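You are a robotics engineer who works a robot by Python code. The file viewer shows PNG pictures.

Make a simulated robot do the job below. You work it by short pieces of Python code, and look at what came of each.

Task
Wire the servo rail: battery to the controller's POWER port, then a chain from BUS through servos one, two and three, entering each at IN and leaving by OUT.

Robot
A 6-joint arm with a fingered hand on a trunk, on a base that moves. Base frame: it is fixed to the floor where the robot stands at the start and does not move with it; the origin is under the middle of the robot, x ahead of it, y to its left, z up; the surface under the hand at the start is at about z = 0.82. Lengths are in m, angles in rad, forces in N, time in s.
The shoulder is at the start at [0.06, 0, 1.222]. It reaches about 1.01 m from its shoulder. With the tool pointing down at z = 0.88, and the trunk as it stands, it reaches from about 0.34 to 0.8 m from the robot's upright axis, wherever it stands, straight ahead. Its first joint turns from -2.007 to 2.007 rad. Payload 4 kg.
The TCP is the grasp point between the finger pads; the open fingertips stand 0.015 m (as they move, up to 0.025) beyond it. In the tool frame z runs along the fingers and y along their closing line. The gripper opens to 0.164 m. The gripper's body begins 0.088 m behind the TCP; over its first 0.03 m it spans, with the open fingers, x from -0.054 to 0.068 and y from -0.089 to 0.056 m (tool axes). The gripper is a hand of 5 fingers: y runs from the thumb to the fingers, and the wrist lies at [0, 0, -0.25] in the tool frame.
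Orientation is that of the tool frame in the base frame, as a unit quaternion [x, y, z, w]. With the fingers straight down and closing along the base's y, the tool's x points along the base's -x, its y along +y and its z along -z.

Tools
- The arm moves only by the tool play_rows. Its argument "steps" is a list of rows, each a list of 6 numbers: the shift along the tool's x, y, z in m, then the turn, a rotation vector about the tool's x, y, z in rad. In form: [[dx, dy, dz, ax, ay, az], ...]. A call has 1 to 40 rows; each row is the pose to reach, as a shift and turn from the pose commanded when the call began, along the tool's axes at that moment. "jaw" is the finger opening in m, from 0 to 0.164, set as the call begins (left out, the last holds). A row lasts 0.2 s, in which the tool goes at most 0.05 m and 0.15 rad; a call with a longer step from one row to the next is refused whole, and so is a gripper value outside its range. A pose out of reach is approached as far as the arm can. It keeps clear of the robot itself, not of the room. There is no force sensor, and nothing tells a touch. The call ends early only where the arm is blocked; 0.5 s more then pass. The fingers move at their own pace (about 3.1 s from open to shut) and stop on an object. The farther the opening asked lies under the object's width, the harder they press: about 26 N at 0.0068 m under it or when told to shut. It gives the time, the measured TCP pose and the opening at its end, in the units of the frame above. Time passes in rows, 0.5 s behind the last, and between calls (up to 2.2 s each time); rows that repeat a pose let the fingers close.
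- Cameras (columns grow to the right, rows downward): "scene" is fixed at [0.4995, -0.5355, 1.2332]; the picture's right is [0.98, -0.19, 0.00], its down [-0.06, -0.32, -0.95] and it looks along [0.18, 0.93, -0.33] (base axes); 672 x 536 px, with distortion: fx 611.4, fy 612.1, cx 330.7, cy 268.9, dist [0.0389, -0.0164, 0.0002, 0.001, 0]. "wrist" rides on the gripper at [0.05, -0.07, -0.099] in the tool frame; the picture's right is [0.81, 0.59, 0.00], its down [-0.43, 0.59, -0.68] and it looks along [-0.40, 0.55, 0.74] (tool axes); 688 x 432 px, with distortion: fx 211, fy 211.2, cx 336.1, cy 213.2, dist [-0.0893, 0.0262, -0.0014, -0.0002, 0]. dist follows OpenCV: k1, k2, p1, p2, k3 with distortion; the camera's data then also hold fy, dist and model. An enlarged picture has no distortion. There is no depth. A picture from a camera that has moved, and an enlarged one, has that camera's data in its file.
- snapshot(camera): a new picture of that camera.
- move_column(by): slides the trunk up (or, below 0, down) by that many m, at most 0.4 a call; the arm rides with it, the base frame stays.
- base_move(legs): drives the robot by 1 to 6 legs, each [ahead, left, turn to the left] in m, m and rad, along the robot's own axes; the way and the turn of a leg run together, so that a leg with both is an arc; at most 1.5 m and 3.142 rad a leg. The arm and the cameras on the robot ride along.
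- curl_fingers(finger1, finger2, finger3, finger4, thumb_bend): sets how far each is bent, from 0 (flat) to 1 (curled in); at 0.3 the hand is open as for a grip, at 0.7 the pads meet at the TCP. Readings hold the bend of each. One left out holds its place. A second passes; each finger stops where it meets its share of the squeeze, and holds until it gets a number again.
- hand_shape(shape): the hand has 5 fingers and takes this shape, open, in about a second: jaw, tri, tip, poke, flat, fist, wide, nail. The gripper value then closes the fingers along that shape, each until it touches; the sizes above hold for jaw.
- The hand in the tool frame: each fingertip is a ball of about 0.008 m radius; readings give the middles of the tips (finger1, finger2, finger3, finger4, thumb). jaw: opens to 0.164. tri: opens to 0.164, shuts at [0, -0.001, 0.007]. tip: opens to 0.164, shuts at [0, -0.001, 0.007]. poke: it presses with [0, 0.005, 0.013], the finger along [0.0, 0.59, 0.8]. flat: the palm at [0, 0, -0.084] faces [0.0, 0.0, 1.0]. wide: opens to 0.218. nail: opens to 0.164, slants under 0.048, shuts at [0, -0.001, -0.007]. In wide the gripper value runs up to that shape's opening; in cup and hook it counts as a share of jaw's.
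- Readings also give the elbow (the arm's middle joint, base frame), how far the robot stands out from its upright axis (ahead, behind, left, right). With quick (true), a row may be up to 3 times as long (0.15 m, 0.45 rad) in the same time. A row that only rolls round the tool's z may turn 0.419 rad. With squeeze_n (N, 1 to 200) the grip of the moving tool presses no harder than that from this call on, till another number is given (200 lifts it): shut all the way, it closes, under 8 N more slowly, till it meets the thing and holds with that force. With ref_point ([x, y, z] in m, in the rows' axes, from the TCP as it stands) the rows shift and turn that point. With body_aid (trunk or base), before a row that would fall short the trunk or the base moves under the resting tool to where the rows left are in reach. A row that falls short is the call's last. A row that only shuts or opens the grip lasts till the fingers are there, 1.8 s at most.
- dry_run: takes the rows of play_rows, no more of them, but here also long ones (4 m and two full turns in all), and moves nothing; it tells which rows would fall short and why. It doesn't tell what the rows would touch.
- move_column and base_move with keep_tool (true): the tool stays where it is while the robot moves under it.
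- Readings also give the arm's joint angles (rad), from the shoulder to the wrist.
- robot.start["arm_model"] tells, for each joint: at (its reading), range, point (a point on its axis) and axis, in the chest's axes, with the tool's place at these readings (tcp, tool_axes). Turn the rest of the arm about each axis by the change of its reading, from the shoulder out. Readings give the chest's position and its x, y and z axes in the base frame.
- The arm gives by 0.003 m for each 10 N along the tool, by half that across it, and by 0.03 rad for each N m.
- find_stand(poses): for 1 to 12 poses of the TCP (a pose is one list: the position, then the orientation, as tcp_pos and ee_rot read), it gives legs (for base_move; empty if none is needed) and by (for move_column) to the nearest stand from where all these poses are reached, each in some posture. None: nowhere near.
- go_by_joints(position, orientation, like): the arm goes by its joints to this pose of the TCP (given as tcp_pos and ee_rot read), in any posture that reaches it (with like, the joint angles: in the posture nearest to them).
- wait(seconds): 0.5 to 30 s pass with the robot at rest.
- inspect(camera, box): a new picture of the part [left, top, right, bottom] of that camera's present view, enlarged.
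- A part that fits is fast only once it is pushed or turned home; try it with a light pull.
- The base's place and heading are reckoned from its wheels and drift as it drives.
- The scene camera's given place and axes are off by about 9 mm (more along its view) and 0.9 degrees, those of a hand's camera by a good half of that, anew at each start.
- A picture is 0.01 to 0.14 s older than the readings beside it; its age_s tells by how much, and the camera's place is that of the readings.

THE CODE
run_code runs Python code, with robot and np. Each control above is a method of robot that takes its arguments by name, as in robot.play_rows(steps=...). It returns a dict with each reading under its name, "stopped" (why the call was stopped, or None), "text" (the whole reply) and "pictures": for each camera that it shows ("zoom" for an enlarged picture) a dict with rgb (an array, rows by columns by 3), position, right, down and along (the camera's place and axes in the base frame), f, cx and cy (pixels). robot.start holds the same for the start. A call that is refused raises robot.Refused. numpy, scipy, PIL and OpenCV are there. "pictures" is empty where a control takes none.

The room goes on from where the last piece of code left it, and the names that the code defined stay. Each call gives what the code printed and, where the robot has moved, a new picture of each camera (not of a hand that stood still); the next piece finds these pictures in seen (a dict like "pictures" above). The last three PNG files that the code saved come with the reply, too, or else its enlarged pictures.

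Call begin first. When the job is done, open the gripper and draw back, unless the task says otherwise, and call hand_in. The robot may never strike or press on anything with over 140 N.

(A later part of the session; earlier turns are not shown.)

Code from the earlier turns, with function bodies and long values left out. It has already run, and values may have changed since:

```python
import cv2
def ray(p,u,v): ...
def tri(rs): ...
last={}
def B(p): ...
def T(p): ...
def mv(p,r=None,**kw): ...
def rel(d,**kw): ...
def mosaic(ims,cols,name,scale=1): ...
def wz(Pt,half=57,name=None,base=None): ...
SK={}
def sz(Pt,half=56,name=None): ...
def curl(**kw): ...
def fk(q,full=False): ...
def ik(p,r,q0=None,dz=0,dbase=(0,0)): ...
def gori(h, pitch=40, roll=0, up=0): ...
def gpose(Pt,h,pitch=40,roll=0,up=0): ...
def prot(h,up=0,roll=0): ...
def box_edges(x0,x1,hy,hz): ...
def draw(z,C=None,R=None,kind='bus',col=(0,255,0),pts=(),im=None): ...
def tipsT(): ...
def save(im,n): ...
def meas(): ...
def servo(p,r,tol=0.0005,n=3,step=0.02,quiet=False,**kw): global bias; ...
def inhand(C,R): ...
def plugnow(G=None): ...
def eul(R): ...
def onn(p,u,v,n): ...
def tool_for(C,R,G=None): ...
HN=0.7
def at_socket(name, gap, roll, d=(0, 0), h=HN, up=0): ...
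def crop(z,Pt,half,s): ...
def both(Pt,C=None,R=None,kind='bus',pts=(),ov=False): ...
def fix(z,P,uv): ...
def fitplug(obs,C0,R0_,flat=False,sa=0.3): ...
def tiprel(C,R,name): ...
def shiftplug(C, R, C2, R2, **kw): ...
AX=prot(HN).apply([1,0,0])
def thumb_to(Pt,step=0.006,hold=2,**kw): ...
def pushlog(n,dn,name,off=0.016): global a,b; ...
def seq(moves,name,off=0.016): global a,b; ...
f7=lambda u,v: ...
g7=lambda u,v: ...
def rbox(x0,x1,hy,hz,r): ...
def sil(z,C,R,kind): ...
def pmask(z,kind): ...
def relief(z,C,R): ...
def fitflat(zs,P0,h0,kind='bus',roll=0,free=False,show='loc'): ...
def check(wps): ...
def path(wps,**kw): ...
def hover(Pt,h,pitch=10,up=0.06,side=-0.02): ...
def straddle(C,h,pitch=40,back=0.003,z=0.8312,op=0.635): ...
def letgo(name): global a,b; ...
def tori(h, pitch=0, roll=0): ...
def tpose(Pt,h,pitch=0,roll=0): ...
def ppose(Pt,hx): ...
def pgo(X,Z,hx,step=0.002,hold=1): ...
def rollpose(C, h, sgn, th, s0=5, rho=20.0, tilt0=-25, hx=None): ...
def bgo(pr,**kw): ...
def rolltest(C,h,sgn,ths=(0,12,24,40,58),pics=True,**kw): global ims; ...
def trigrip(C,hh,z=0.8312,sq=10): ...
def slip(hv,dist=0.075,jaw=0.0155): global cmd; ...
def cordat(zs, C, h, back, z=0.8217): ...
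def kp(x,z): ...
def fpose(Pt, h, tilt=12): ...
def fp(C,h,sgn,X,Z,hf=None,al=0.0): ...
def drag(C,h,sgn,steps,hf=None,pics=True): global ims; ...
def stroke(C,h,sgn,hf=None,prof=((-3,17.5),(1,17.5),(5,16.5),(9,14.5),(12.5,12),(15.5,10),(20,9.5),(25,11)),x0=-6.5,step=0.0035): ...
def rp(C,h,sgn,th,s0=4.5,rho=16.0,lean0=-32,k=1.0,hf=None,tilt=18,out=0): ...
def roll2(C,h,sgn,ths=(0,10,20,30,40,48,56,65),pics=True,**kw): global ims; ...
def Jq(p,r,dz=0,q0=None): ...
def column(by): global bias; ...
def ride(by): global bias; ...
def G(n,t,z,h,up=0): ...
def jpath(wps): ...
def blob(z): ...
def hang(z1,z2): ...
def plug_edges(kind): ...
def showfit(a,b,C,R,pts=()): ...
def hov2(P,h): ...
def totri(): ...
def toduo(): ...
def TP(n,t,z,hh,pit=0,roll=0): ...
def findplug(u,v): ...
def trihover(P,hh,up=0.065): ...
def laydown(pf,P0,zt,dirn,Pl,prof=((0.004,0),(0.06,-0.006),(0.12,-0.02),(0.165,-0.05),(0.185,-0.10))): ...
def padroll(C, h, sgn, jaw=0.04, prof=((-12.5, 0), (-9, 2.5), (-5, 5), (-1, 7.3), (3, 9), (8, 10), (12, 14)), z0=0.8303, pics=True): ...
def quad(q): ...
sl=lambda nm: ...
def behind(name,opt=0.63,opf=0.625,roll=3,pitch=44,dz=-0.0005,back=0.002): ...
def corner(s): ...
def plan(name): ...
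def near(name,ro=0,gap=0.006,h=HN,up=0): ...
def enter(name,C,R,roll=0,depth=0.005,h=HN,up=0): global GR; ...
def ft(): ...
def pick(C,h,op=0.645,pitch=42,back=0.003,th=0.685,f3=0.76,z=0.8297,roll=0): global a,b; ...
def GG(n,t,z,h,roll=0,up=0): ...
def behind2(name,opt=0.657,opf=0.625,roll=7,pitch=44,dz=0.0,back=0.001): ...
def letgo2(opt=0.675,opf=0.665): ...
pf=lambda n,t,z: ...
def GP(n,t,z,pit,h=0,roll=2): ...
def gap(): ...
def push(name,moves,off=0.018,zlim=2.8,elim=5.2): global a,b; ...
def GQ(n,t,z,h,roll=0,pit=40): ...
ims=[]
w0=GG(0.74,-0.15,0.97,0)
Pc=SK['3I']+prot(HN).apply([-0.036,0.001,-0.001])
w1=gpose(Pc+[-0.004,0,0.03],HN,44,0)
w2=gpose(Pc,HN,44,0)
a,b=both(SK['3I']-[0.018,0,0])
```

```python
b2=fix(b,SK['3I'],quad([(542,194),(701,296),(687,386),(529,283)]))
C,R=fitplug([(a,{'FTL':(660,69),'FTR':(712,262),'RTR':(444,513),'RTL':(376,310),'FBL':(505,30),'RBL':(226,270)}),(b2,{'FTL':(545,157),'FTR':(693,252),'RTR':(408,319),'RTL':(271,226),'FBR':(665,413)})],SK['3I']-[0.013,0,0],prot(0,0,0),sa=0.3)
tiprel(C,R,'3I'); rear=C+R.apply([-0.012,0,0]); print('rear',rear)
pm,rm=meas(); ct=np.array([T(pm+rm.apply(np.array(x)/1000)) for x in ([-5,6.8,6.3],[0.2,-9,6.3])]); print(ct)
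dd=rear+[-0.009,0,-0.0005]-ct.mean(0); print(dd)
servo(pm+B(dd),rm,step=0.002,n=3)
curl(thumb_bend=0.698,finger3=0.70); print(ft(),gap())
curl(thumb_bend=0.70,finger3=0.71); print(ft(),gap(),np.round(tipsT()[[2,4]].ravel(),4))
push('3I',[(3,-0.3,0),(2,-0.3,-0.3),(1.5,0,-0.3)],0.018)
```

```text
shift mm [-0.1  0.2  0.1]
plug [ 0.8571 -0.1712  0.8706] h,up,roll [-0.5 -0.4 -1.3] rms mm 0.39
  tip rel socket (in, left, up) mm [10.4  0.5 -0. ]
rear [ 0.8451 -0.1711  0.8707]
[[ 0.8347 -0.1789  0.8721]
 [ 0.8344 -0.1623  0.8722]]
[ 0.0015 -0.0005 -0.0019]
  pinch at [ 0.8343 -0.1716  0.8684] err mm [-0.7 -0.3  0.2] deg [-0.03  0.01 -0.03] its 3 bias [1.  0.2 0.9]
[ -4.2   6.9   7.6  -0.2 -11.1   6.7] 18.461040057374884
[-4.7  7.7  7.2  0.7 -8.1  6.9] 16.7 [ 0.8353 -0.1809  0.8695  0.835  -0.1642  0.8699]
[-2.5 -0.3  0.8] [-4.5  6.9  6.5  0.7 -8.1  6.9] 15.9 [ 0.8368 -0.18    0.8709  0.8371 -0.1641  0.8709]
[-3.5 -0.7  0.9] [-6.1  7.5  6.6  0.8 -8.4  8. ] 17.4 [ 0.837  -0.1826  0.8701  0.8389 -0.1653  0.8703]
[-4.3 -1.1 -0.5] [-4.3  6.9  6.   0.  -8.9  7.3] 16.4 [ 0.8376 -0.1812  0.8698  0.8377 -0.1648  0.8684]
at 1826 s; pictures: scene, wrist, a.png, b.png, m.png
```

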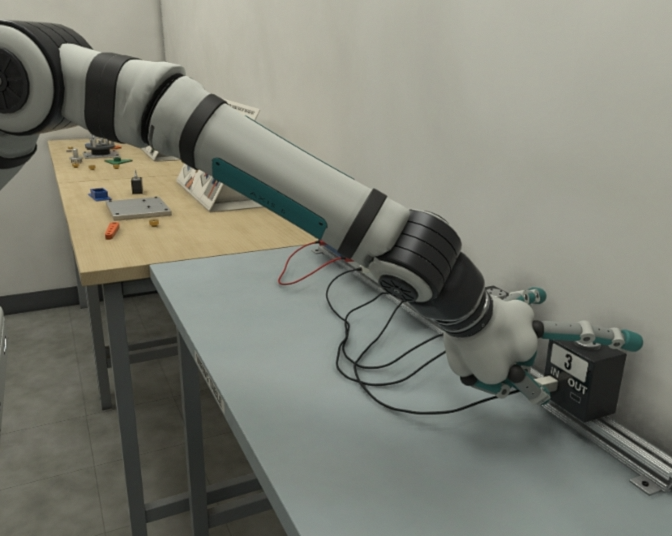

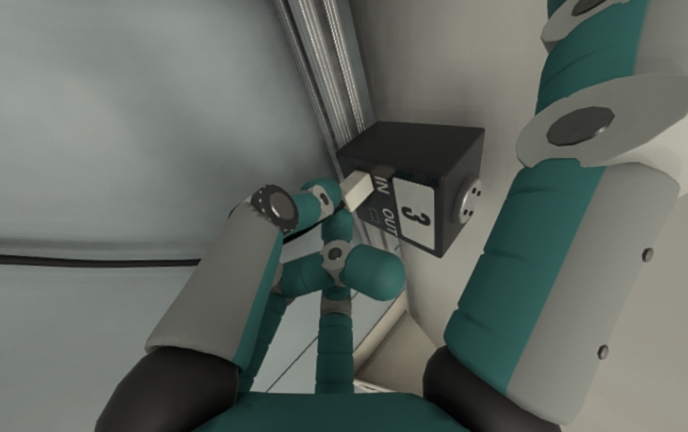

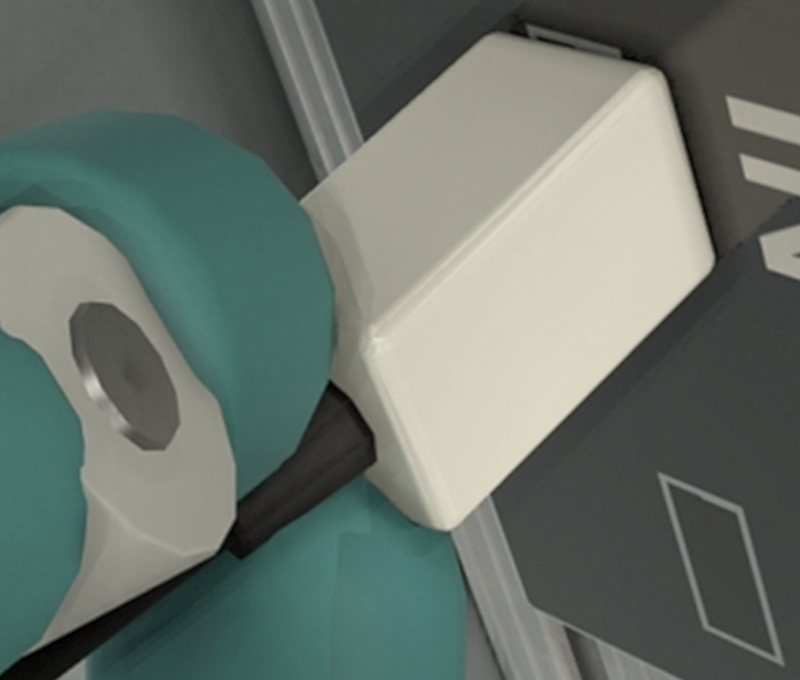

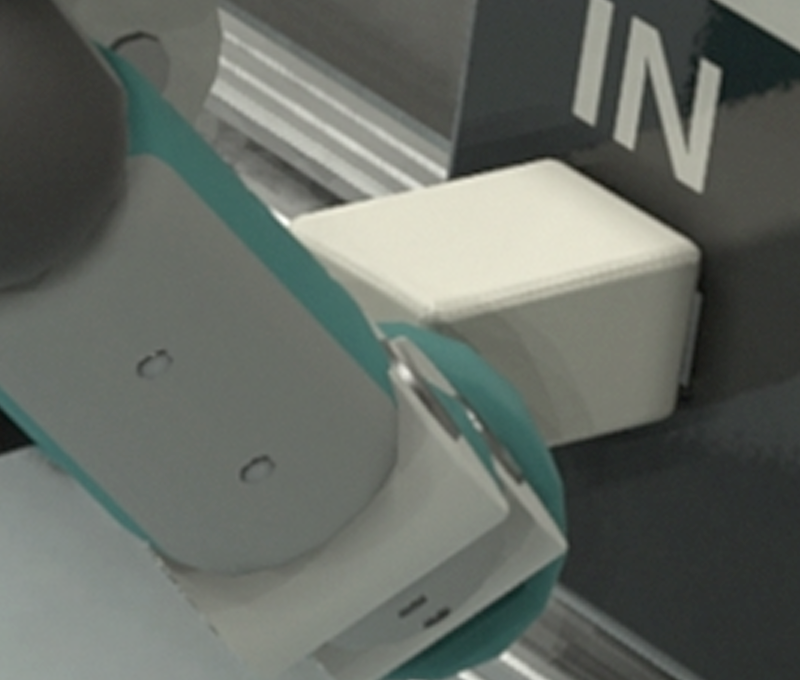

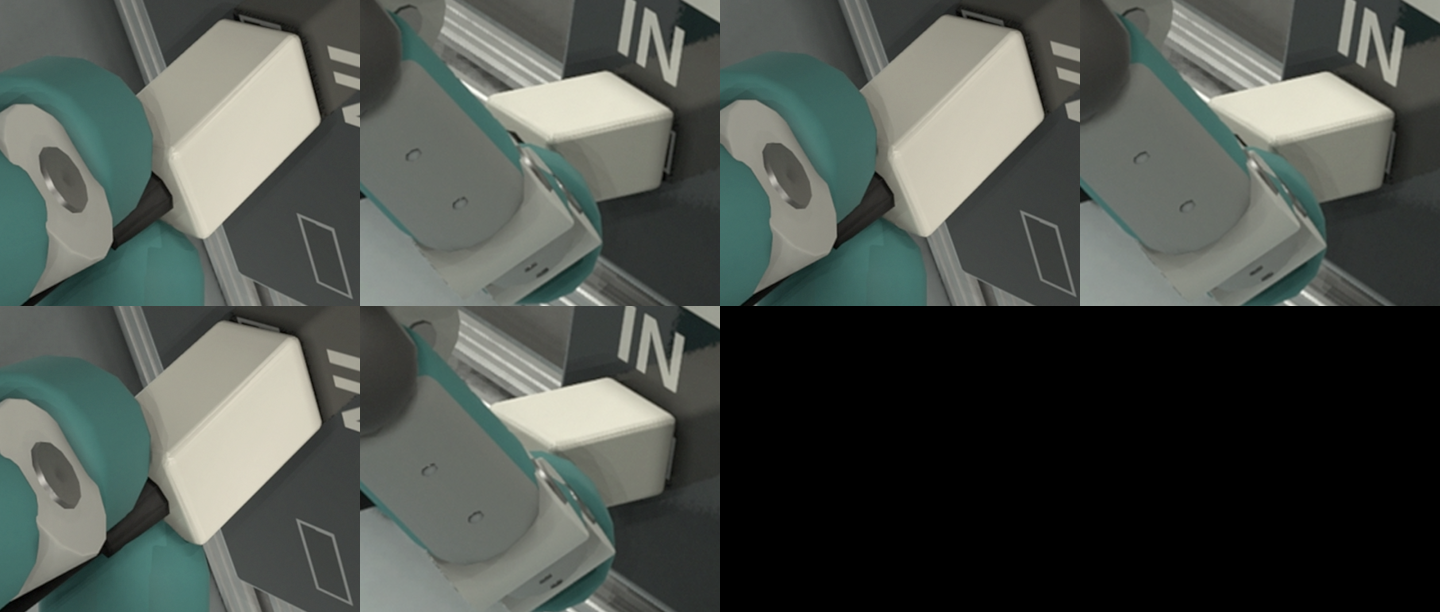

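```python
push('3I',[(0.5,1.0,-0.3)],0.018)
rel(-AX*0.0033,step=0.0015,hold=0,quiet=True)
curl(thumb_bend=0.668,finger3=0.657); print(ft())
rel(-AX*0.005,step=0.002,hold=0,quiet=True)
rel([-0.002,0,0.012],step=0.004,hold=0,quiet=True); print(ft())
rel([-0.02,0,0.04],step=0.008,hold=1,quiet=True); print(ft())
a,b=both(SK['3I']-[0.018,0,0])
```

```text
[-3.2 -0.6 -0.2] [-6.8  6.   6.1 -0.4 -8.5  8. ] 16.0 [ 0.8385 -0.1796  0.8674  0.8407 -0.1638  0.8672]
[-11.4  14.6   6.9  -0.3 -17.1   7.6]
[-11.4  14.6   6.9  -0.3 -17.1   7.6]
[-11.4  14.6   6.9  -0.3 -17.1   7.6]
at 1833 s; pictures: scene, wrist, m.png, a.png, b.png
```

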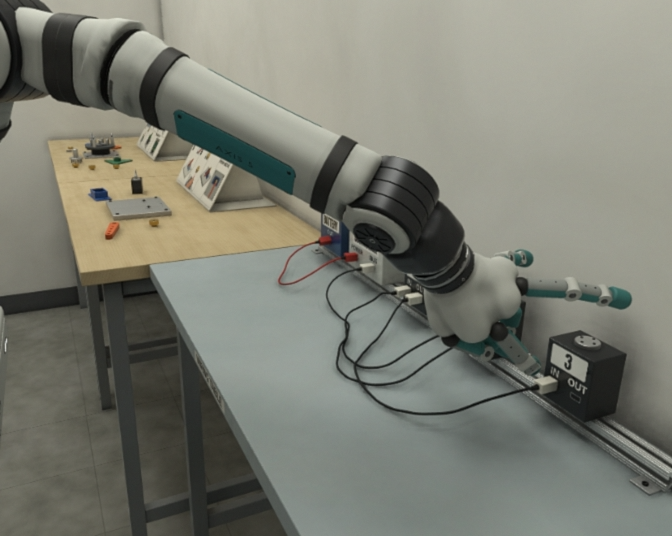

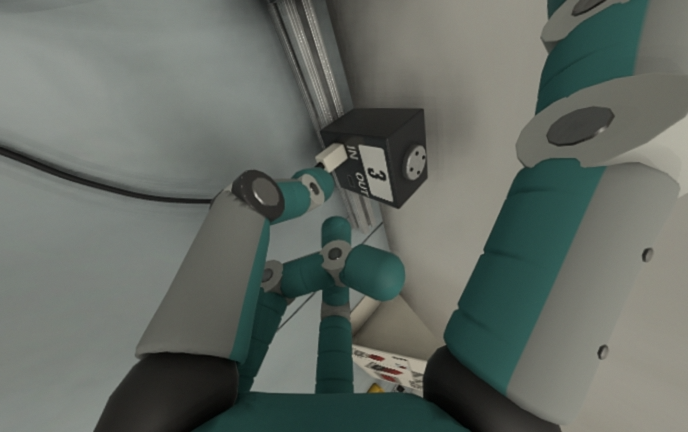

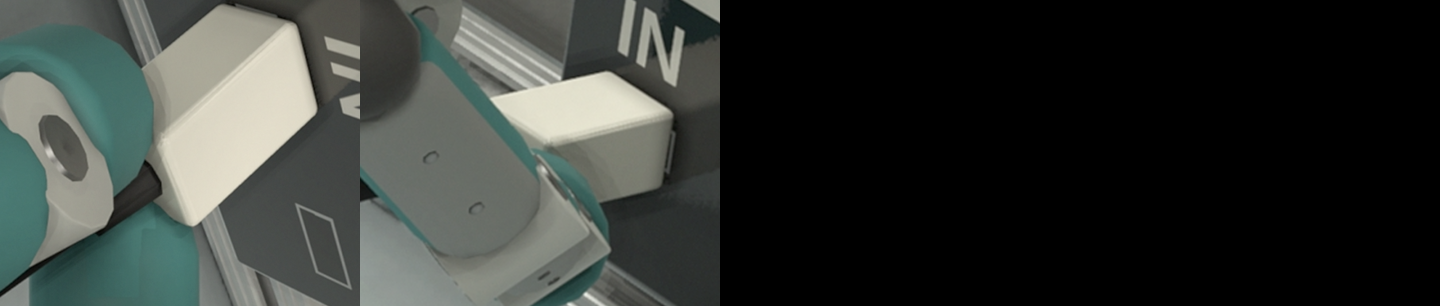

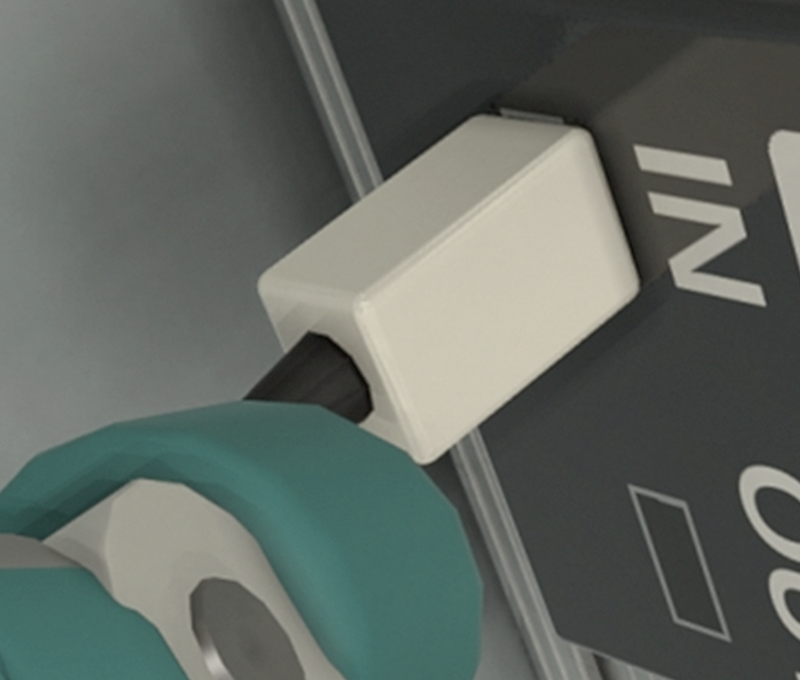

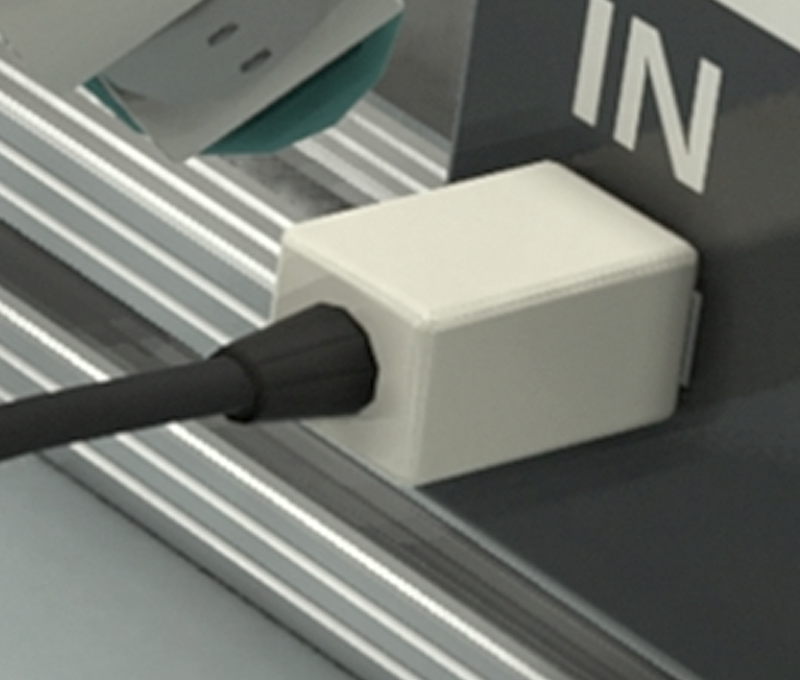

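```python
rel([-0.03,0,0.03],step=0.015,hold=0,quiet=True)
ims=[]
for nms,t in ((['1I','1O'],-0.075),(['2I','2O'],0.085),(['BUS'],0.235),(['PWR'],0.30),(['BAT'],0.415)):
    w=GG(0.805,t,0.935,0,0,0)
    try: check([w])
    except Exception as e: print(t,e); continue
    mv(*w,step=0.025,hold=2,quiet=True)
    for nm in nms:
        Pt=SK[nm]-[0.010,0,0]; im=crop(wz(Pt,57),Pt,(120,100),2)['rgb'].copy(); im=cv2.resize(im,(400,334)); cv2.putText(im,nm,(8,28),0,1,(255,255,0),2); ims.append(im)
mosaic(ims,4,'m',0.95); print(last['joint angles'])
```

```text
[-0.436, 0.309, 0.0, 1.742, -0.698, 0.469, 2.22]
at 1843 s; pictures: scene, wrist, m.png
```

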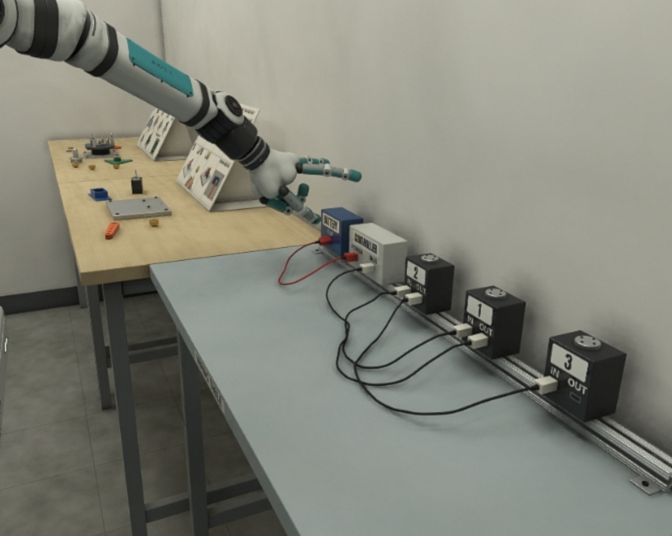

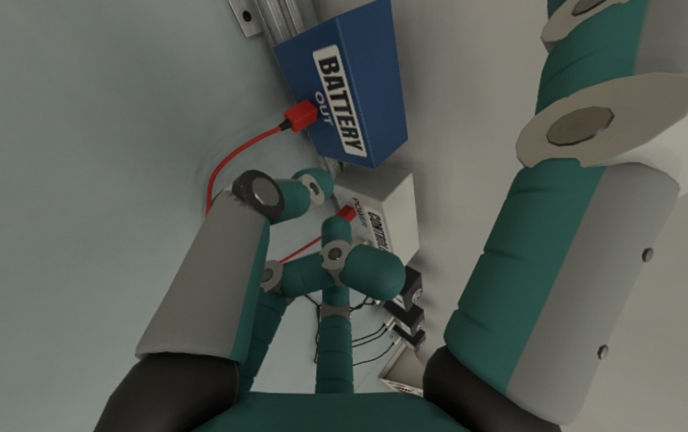

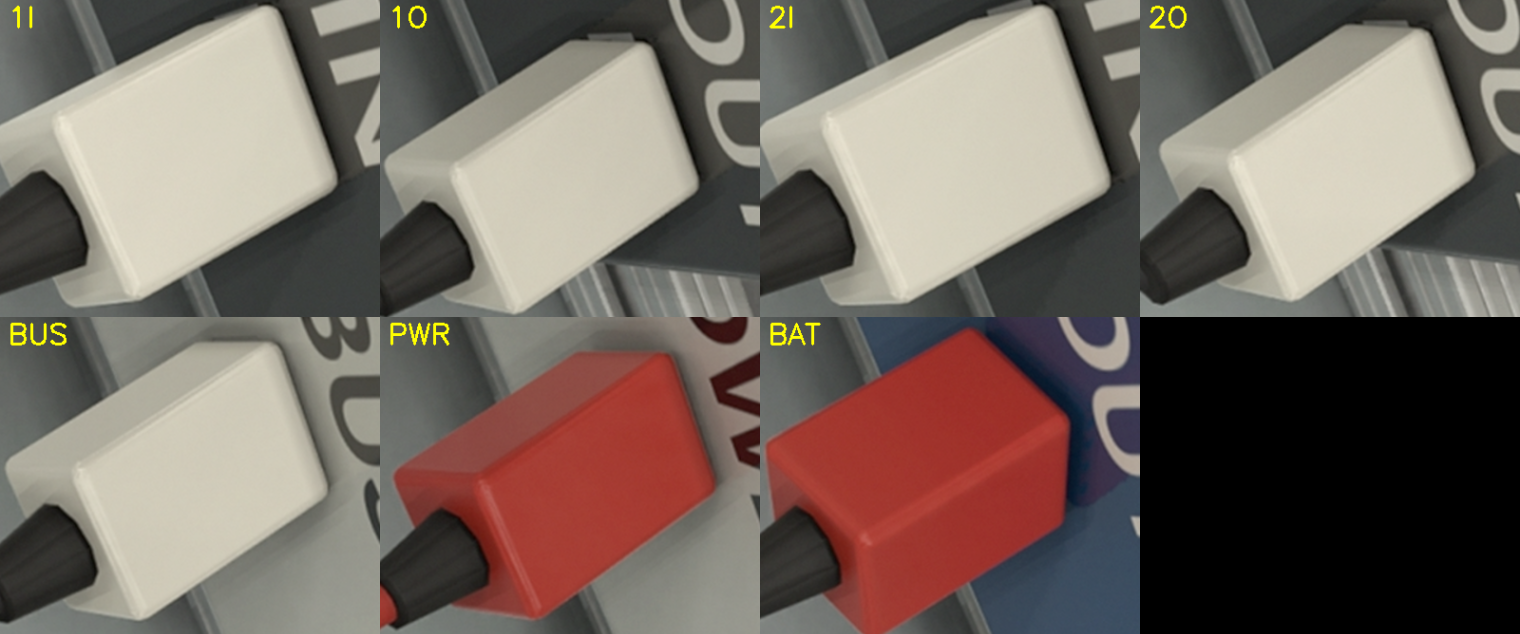

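```python
for hh,t in ((-35,0.385),(-30,0.39),(-25,0.39),(-15,0.39)):
    w=gpose(np.array([0.825,t,0.925]),hh,38,0,0)
    try:
        q=check([w]); print(hh,np.round(q,2),'cam',T(w[0]+w[1].apply([0.05,-0.07,-0.099])),np.round([T(w[0]+w[1].apply(x)) for x in last['fingertips']],3)); break
    except Exception as e: print(hh,e)
```

```text
-35 [-0.48  0.55  0.    1.37 -0.71  1.    2.67] cam [0.8384 0.4757 1.0274] [[0.92  0.402 0.999]
 [0.841 0.289 1.   ]
 [0.814 0.371 0.924]
 [0.814 0.393 0.983]
 [0.834 0.398 0.924]]
at 1843 s; pictures: none, as the robot has not moved
```

```python
w=gpose(np.array([0.820,0.385,0.93]),-35,38,0,0); check([w]); mv(*w,step=0.01,astep=0.06,hold=3,quiet=True)
Pt=SK['BAT']-[0.006,0,0]; z=wz(Pt,57); print(T(z['position']))
im1=crop(z,Pt,(130,110),3)['rgb']
z2=sz(Pt); im2=crop(z2,Pt,(30,26),26)['rgb']
save(im1,'a'); save(im2,'b')
```

```text
[0.8375 0.4738 1.03  ]
at 1846 s; pictures: scene, wrist, a.png, b.png
```

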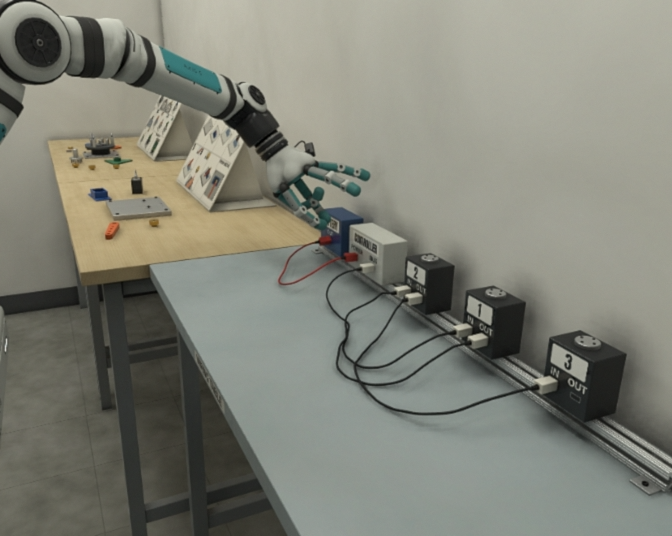

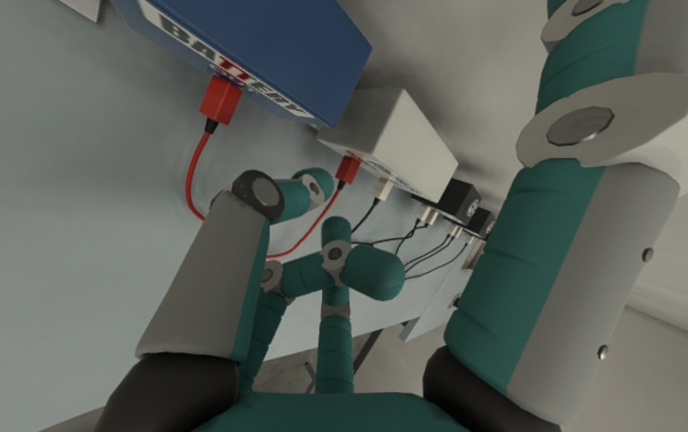

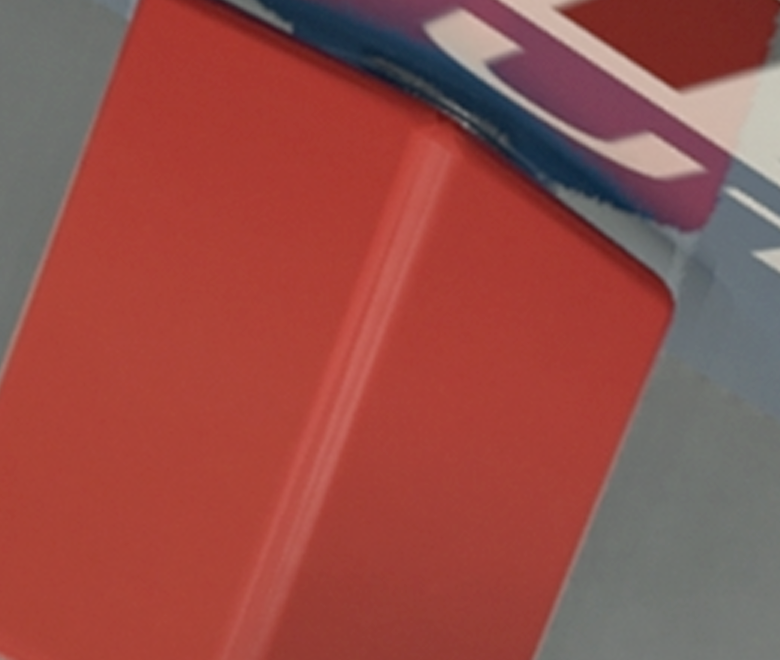

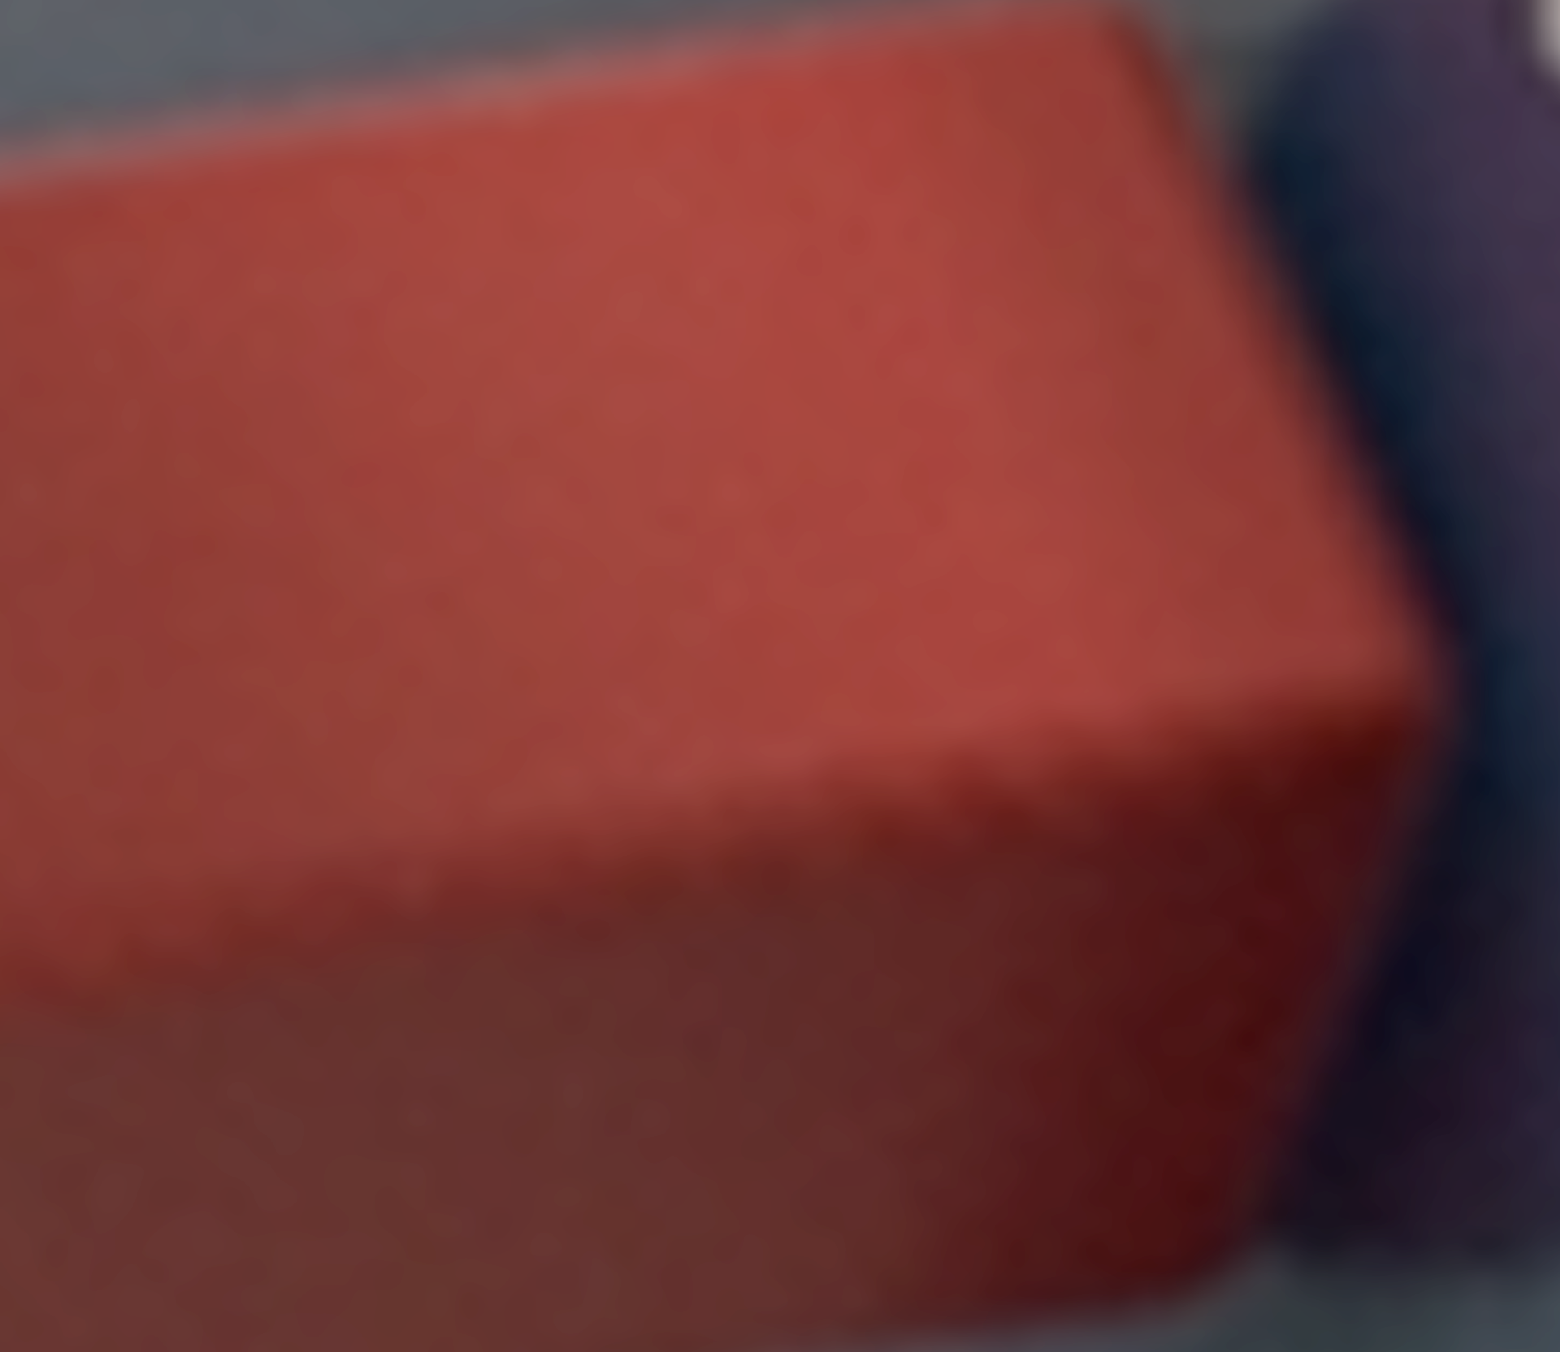

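```python
Pt=SK['BAT']-[0.006,0,0.0]; imB=crop(wz(Pt,57),Pt,(200,170),2)['rgb']
w=gpose(np.array([0.822,0.385-0.1183,0.93]),-35,38,0,0); check([w]); mv(*w,step=0.015,astep=0.06,hold=3,quiet=True)
Pt=SK['PWR']-[0.006,0,0]; imP=crop(wz(Pt,57),Pt,(200,170),2)['rgb']
save(imB,'a'); save(imP,'b')
```

```text
at 1848 s; pictures: scene, wrist, a.png, b.png
```

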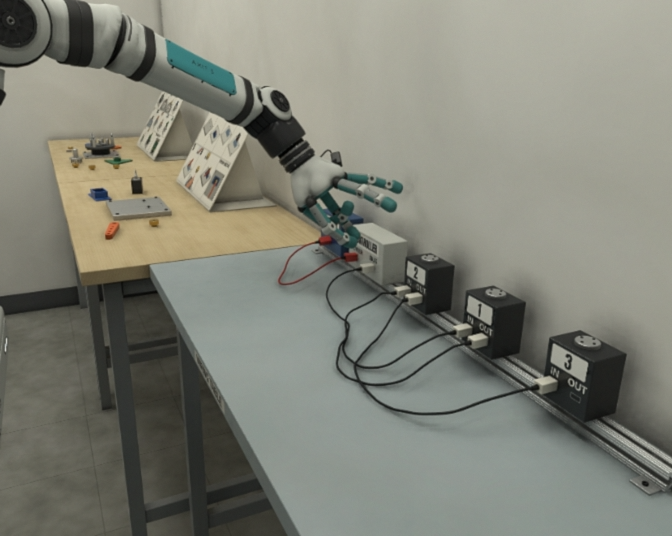

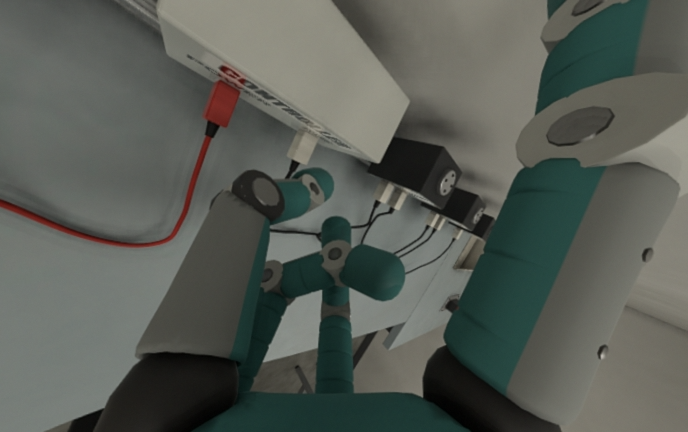

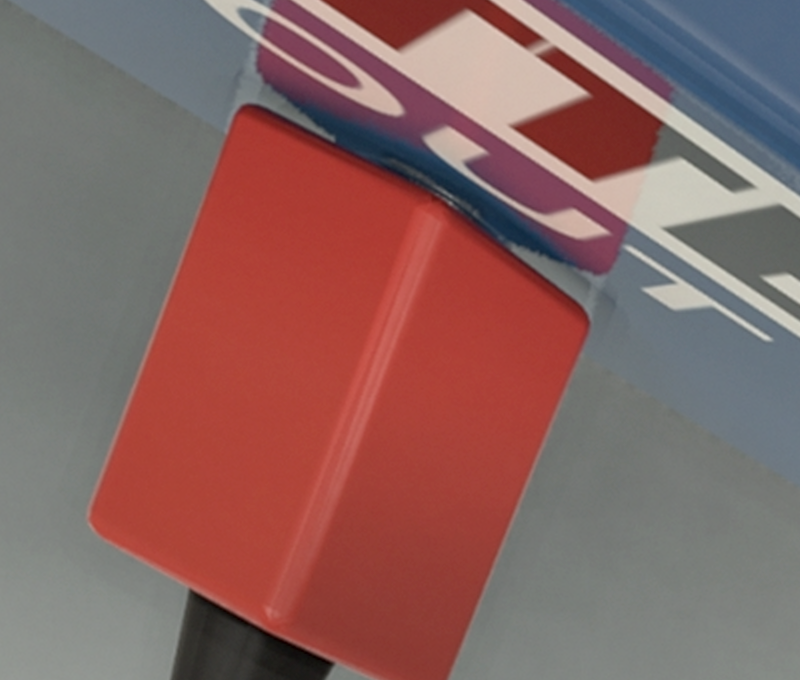

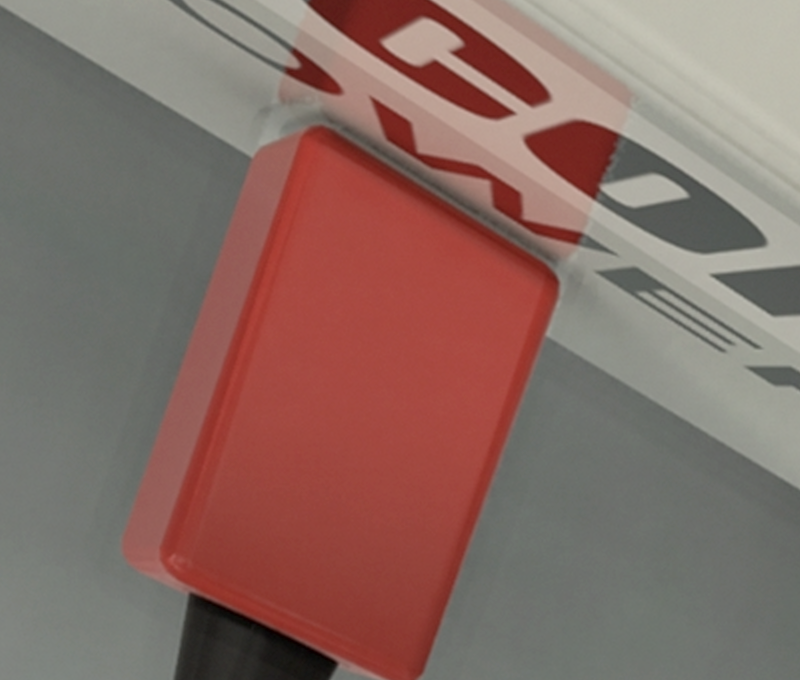

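```python
Pc=SK['BAT']+prot(HN).apply([-0.039,0,-0.002])
w0=GG(0.80,0.44,0.935,0); w1=gpose(Pc+[-0.004,0,0.03],HN,44,0); w2=gpose(Pc,HN,44,0); print(np.round(check([w0,w1,w2]),2))
print(np.round([T(w2[0]+w2[1].apply(x)) for x in last['fingertips']],3))
path([w0],step=0.02,astep=0.08,hold=0,quiet=True)
servo(*w1,step=0.012,n=2); servo(*w2,step=0.004,n=3); print(ft())
a,b=both(SK['BAT']-[0.020,0,0])
```

```text
[-0.48  0.48  0.    1.68 -0.89  0.42  2.46]
[[0.881 0.52  0.949]
 [0.883 0.383 0.949]
 [0.821 0.434 0.867]
 [0.803 0.451 0.924]
 [0.822 0.467 0.867]]
  pinch at [0.8194 0.4505 0.8985] err mm [ 1.2 -0.7  0.5] deg [ 0.06 -0.16 -0.04] its 2 bias [-1.6 -0.7  0.7]
  pinch at [0.8215 0.4514 0.8686] err mm [-0.6  0.1  0.6] deg [ 0.21  0.32 -0.15] its 3 bias [-0.1 -0.1  0.5]
[-11.4  14.6   6.9  -0.3 -17.1   7.6]
at 1856 s; pictures: scene, wrist, a.png, b.png
```

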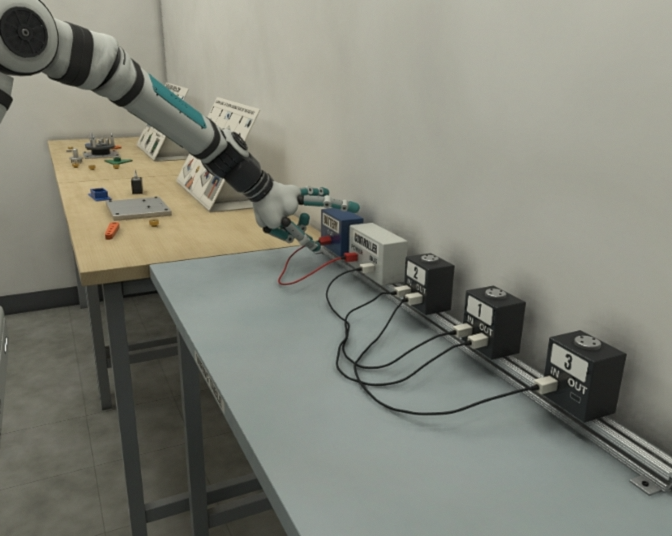

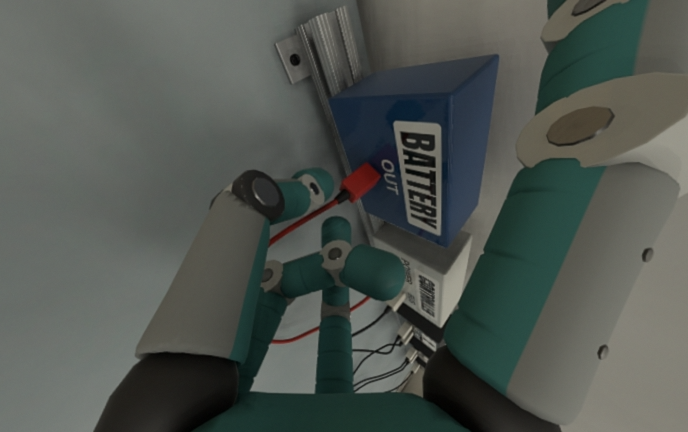

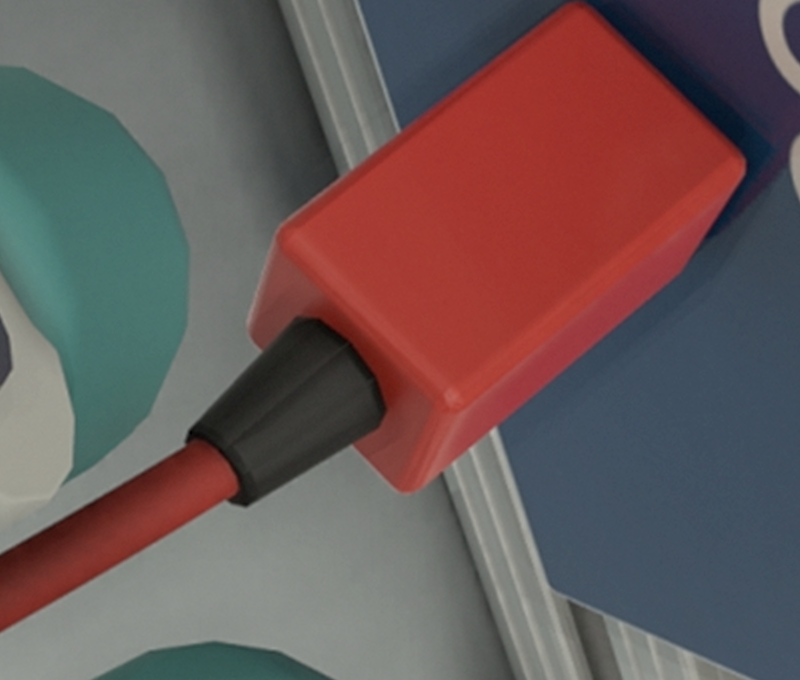

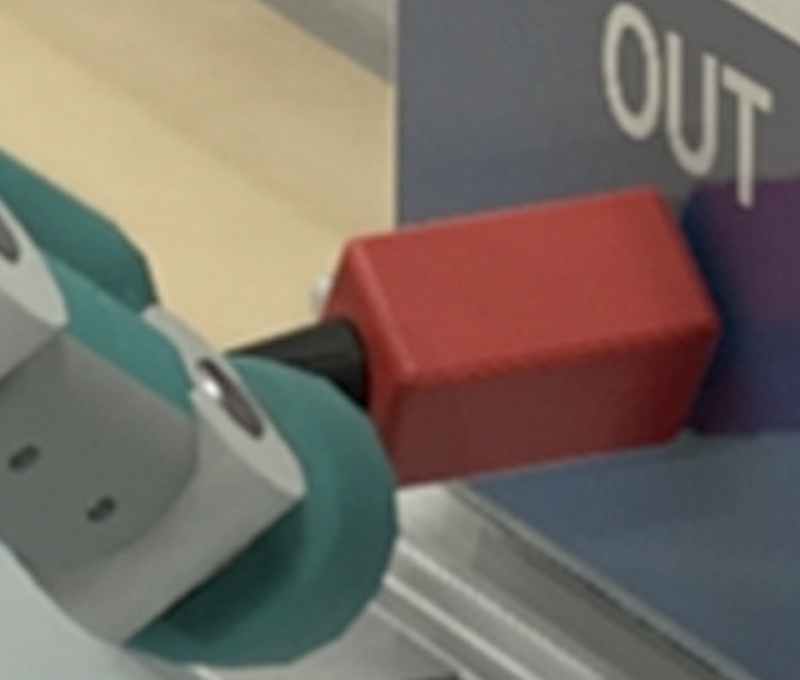

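```python
r=tri([ray(a,346,368),ray(b,359,364)]); r=r[0] if isinstance(r,tuple) else r; rear=T(r); print(rear,SK['BAT'])
pm,rm=meas(); ct=np.array([T(pm+rm.apply(np.array(x)/1000)) for x in ([-5,6.8,6.3],[0.2,-9,6.3])]); print(ct)
dd=rear+[-0.010,0,-0.0005]-ct.mean(0); print(dd)
assert np.abs(dd).max()<0.006
servo(pm+B(dd),rm,step=0.002,n=3)
curl(thumb_bend=0.698,finger3=0.70); print(ft(),gap())
curl(thumb_bend=0.70,finger3=0.708); print(ft(),gap(),np.round(tipsT()[[2,4]].ravel(),4))
push('BAT',[(3,0,0),(2,0,-0.2),(1.5,0,-0.2),(1.2,0,0)],0.018,elim=4.2)
```

```text
[0.838  0.4516 0.8687] [0.8612 0.4517 0.87  ]
[[0.8226 0.4433 0.8706]
 [0.8225 0.46   0.8707]]
[ 0.0055 -0.0001 -0.0024]
  pinch at [0.8269 0.4511 0.8659] err mm [-0.  -0.2 -0.3] deg [-0.02 -0.03  0.02] its 1 bias [-0.1 -0.1  0.5]
[ -4.1   4.7   6.7   0.5 -12.1   6.8] 17.41866814656046
[-5.5 10.2  7.6  0.1 -6.6  6.6] 17.736967046256808 [0.8289 0.4394 0.8668 0.8281 0.4571 0.8677]
[-1.8  0.6 -0.1] [-6.2  8.9  6.8 -0.8 -7.5  6.6] 17.3 [0.8287 0.4411 0.8674 0.8285 0.4584 0.8676]
[-1.8  1.  -0. ] [-7.1  8.2  7.3  0.5 -8.7  6.8] 18.5 [0.8307 0.4422 0.8663 0.8316 0.4607 0.8681]
[-3.   0.9 -0.2] [-6.   8.2  7.8  0.3 -9.5  6.5] 18.8 [0.832  0.4428 0.8661 0.8312 0.4615 0.8675]
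[-2.9  2.1 -0.9] [-8.1 10.3  6.8  0.2 -7.1  6.5] 19.3 [0.8305 0.441  0.8647 0.8318 0.4601 0.8667]
at 1864 s; pictures: scene, wrist, a.png, b.png, m.png
```

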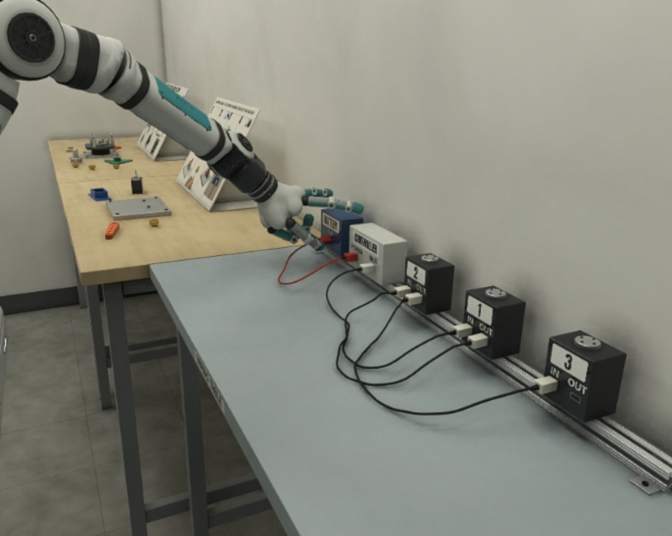

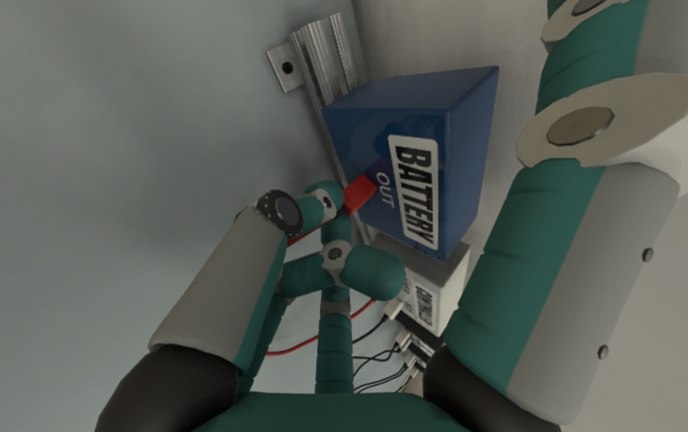

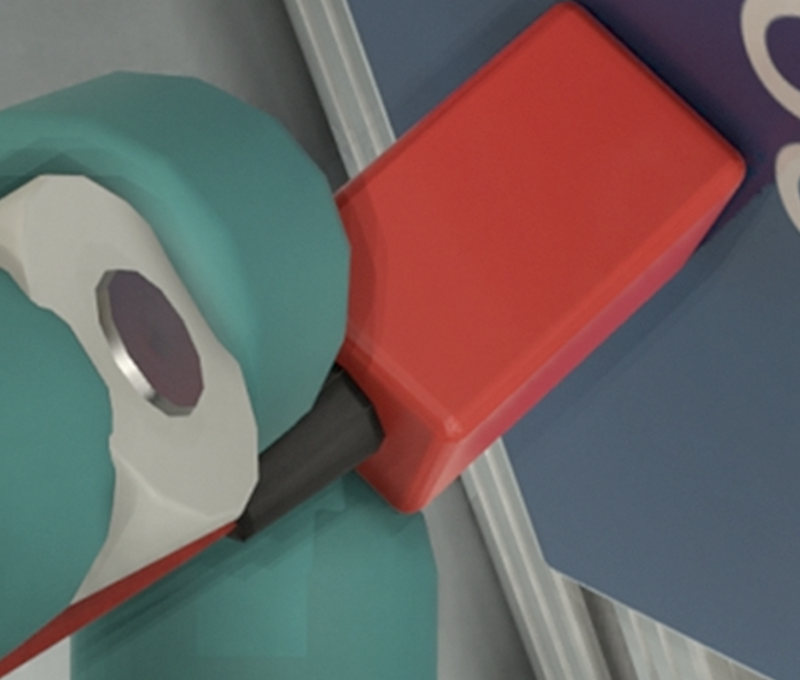

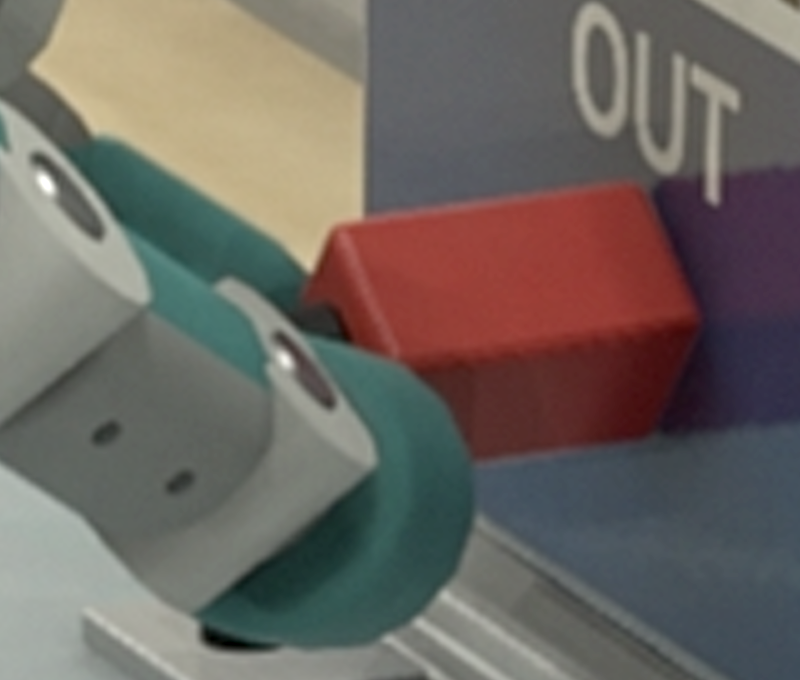

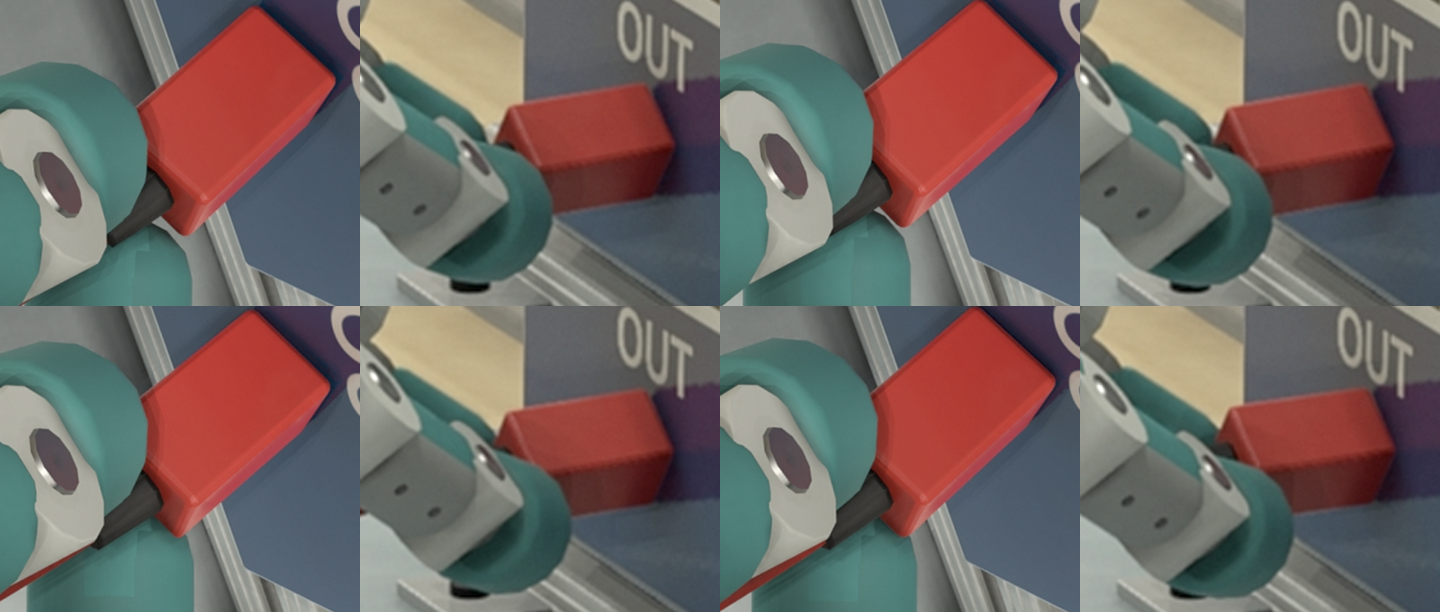

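```python
rel(-AX*0.0025,step=0.0015,hold=0,quiet=True)
curl(thumb_bend=0.665,finger3=0.655); print(ft())
rel(-AX*0.005,step=0.002,hold=0,quiet=True)
rel([-0.002,0,0.014],step=0.004,hold=0,quiet=True)
rel([-0.015,0,0.05],step=0.01,hold=0,quiet=True)
w=gpose(np.array([0.820,0.385,0.93]),-35,38,0,0); check([w]); mv(*w,step=0.01,astep=0.06,hold=3,quiet=True)
Pt=SK['BAT']-[0.006,0,0.0]; save(crop(wz(Pt,57),Pt,(200,170),2)['rgb'],'a')
```

```text
[-10.2  13.7   6.7  -0.4 -16.9   7.5]
at 1873 s; pictures: scene, wrist, a.png
```

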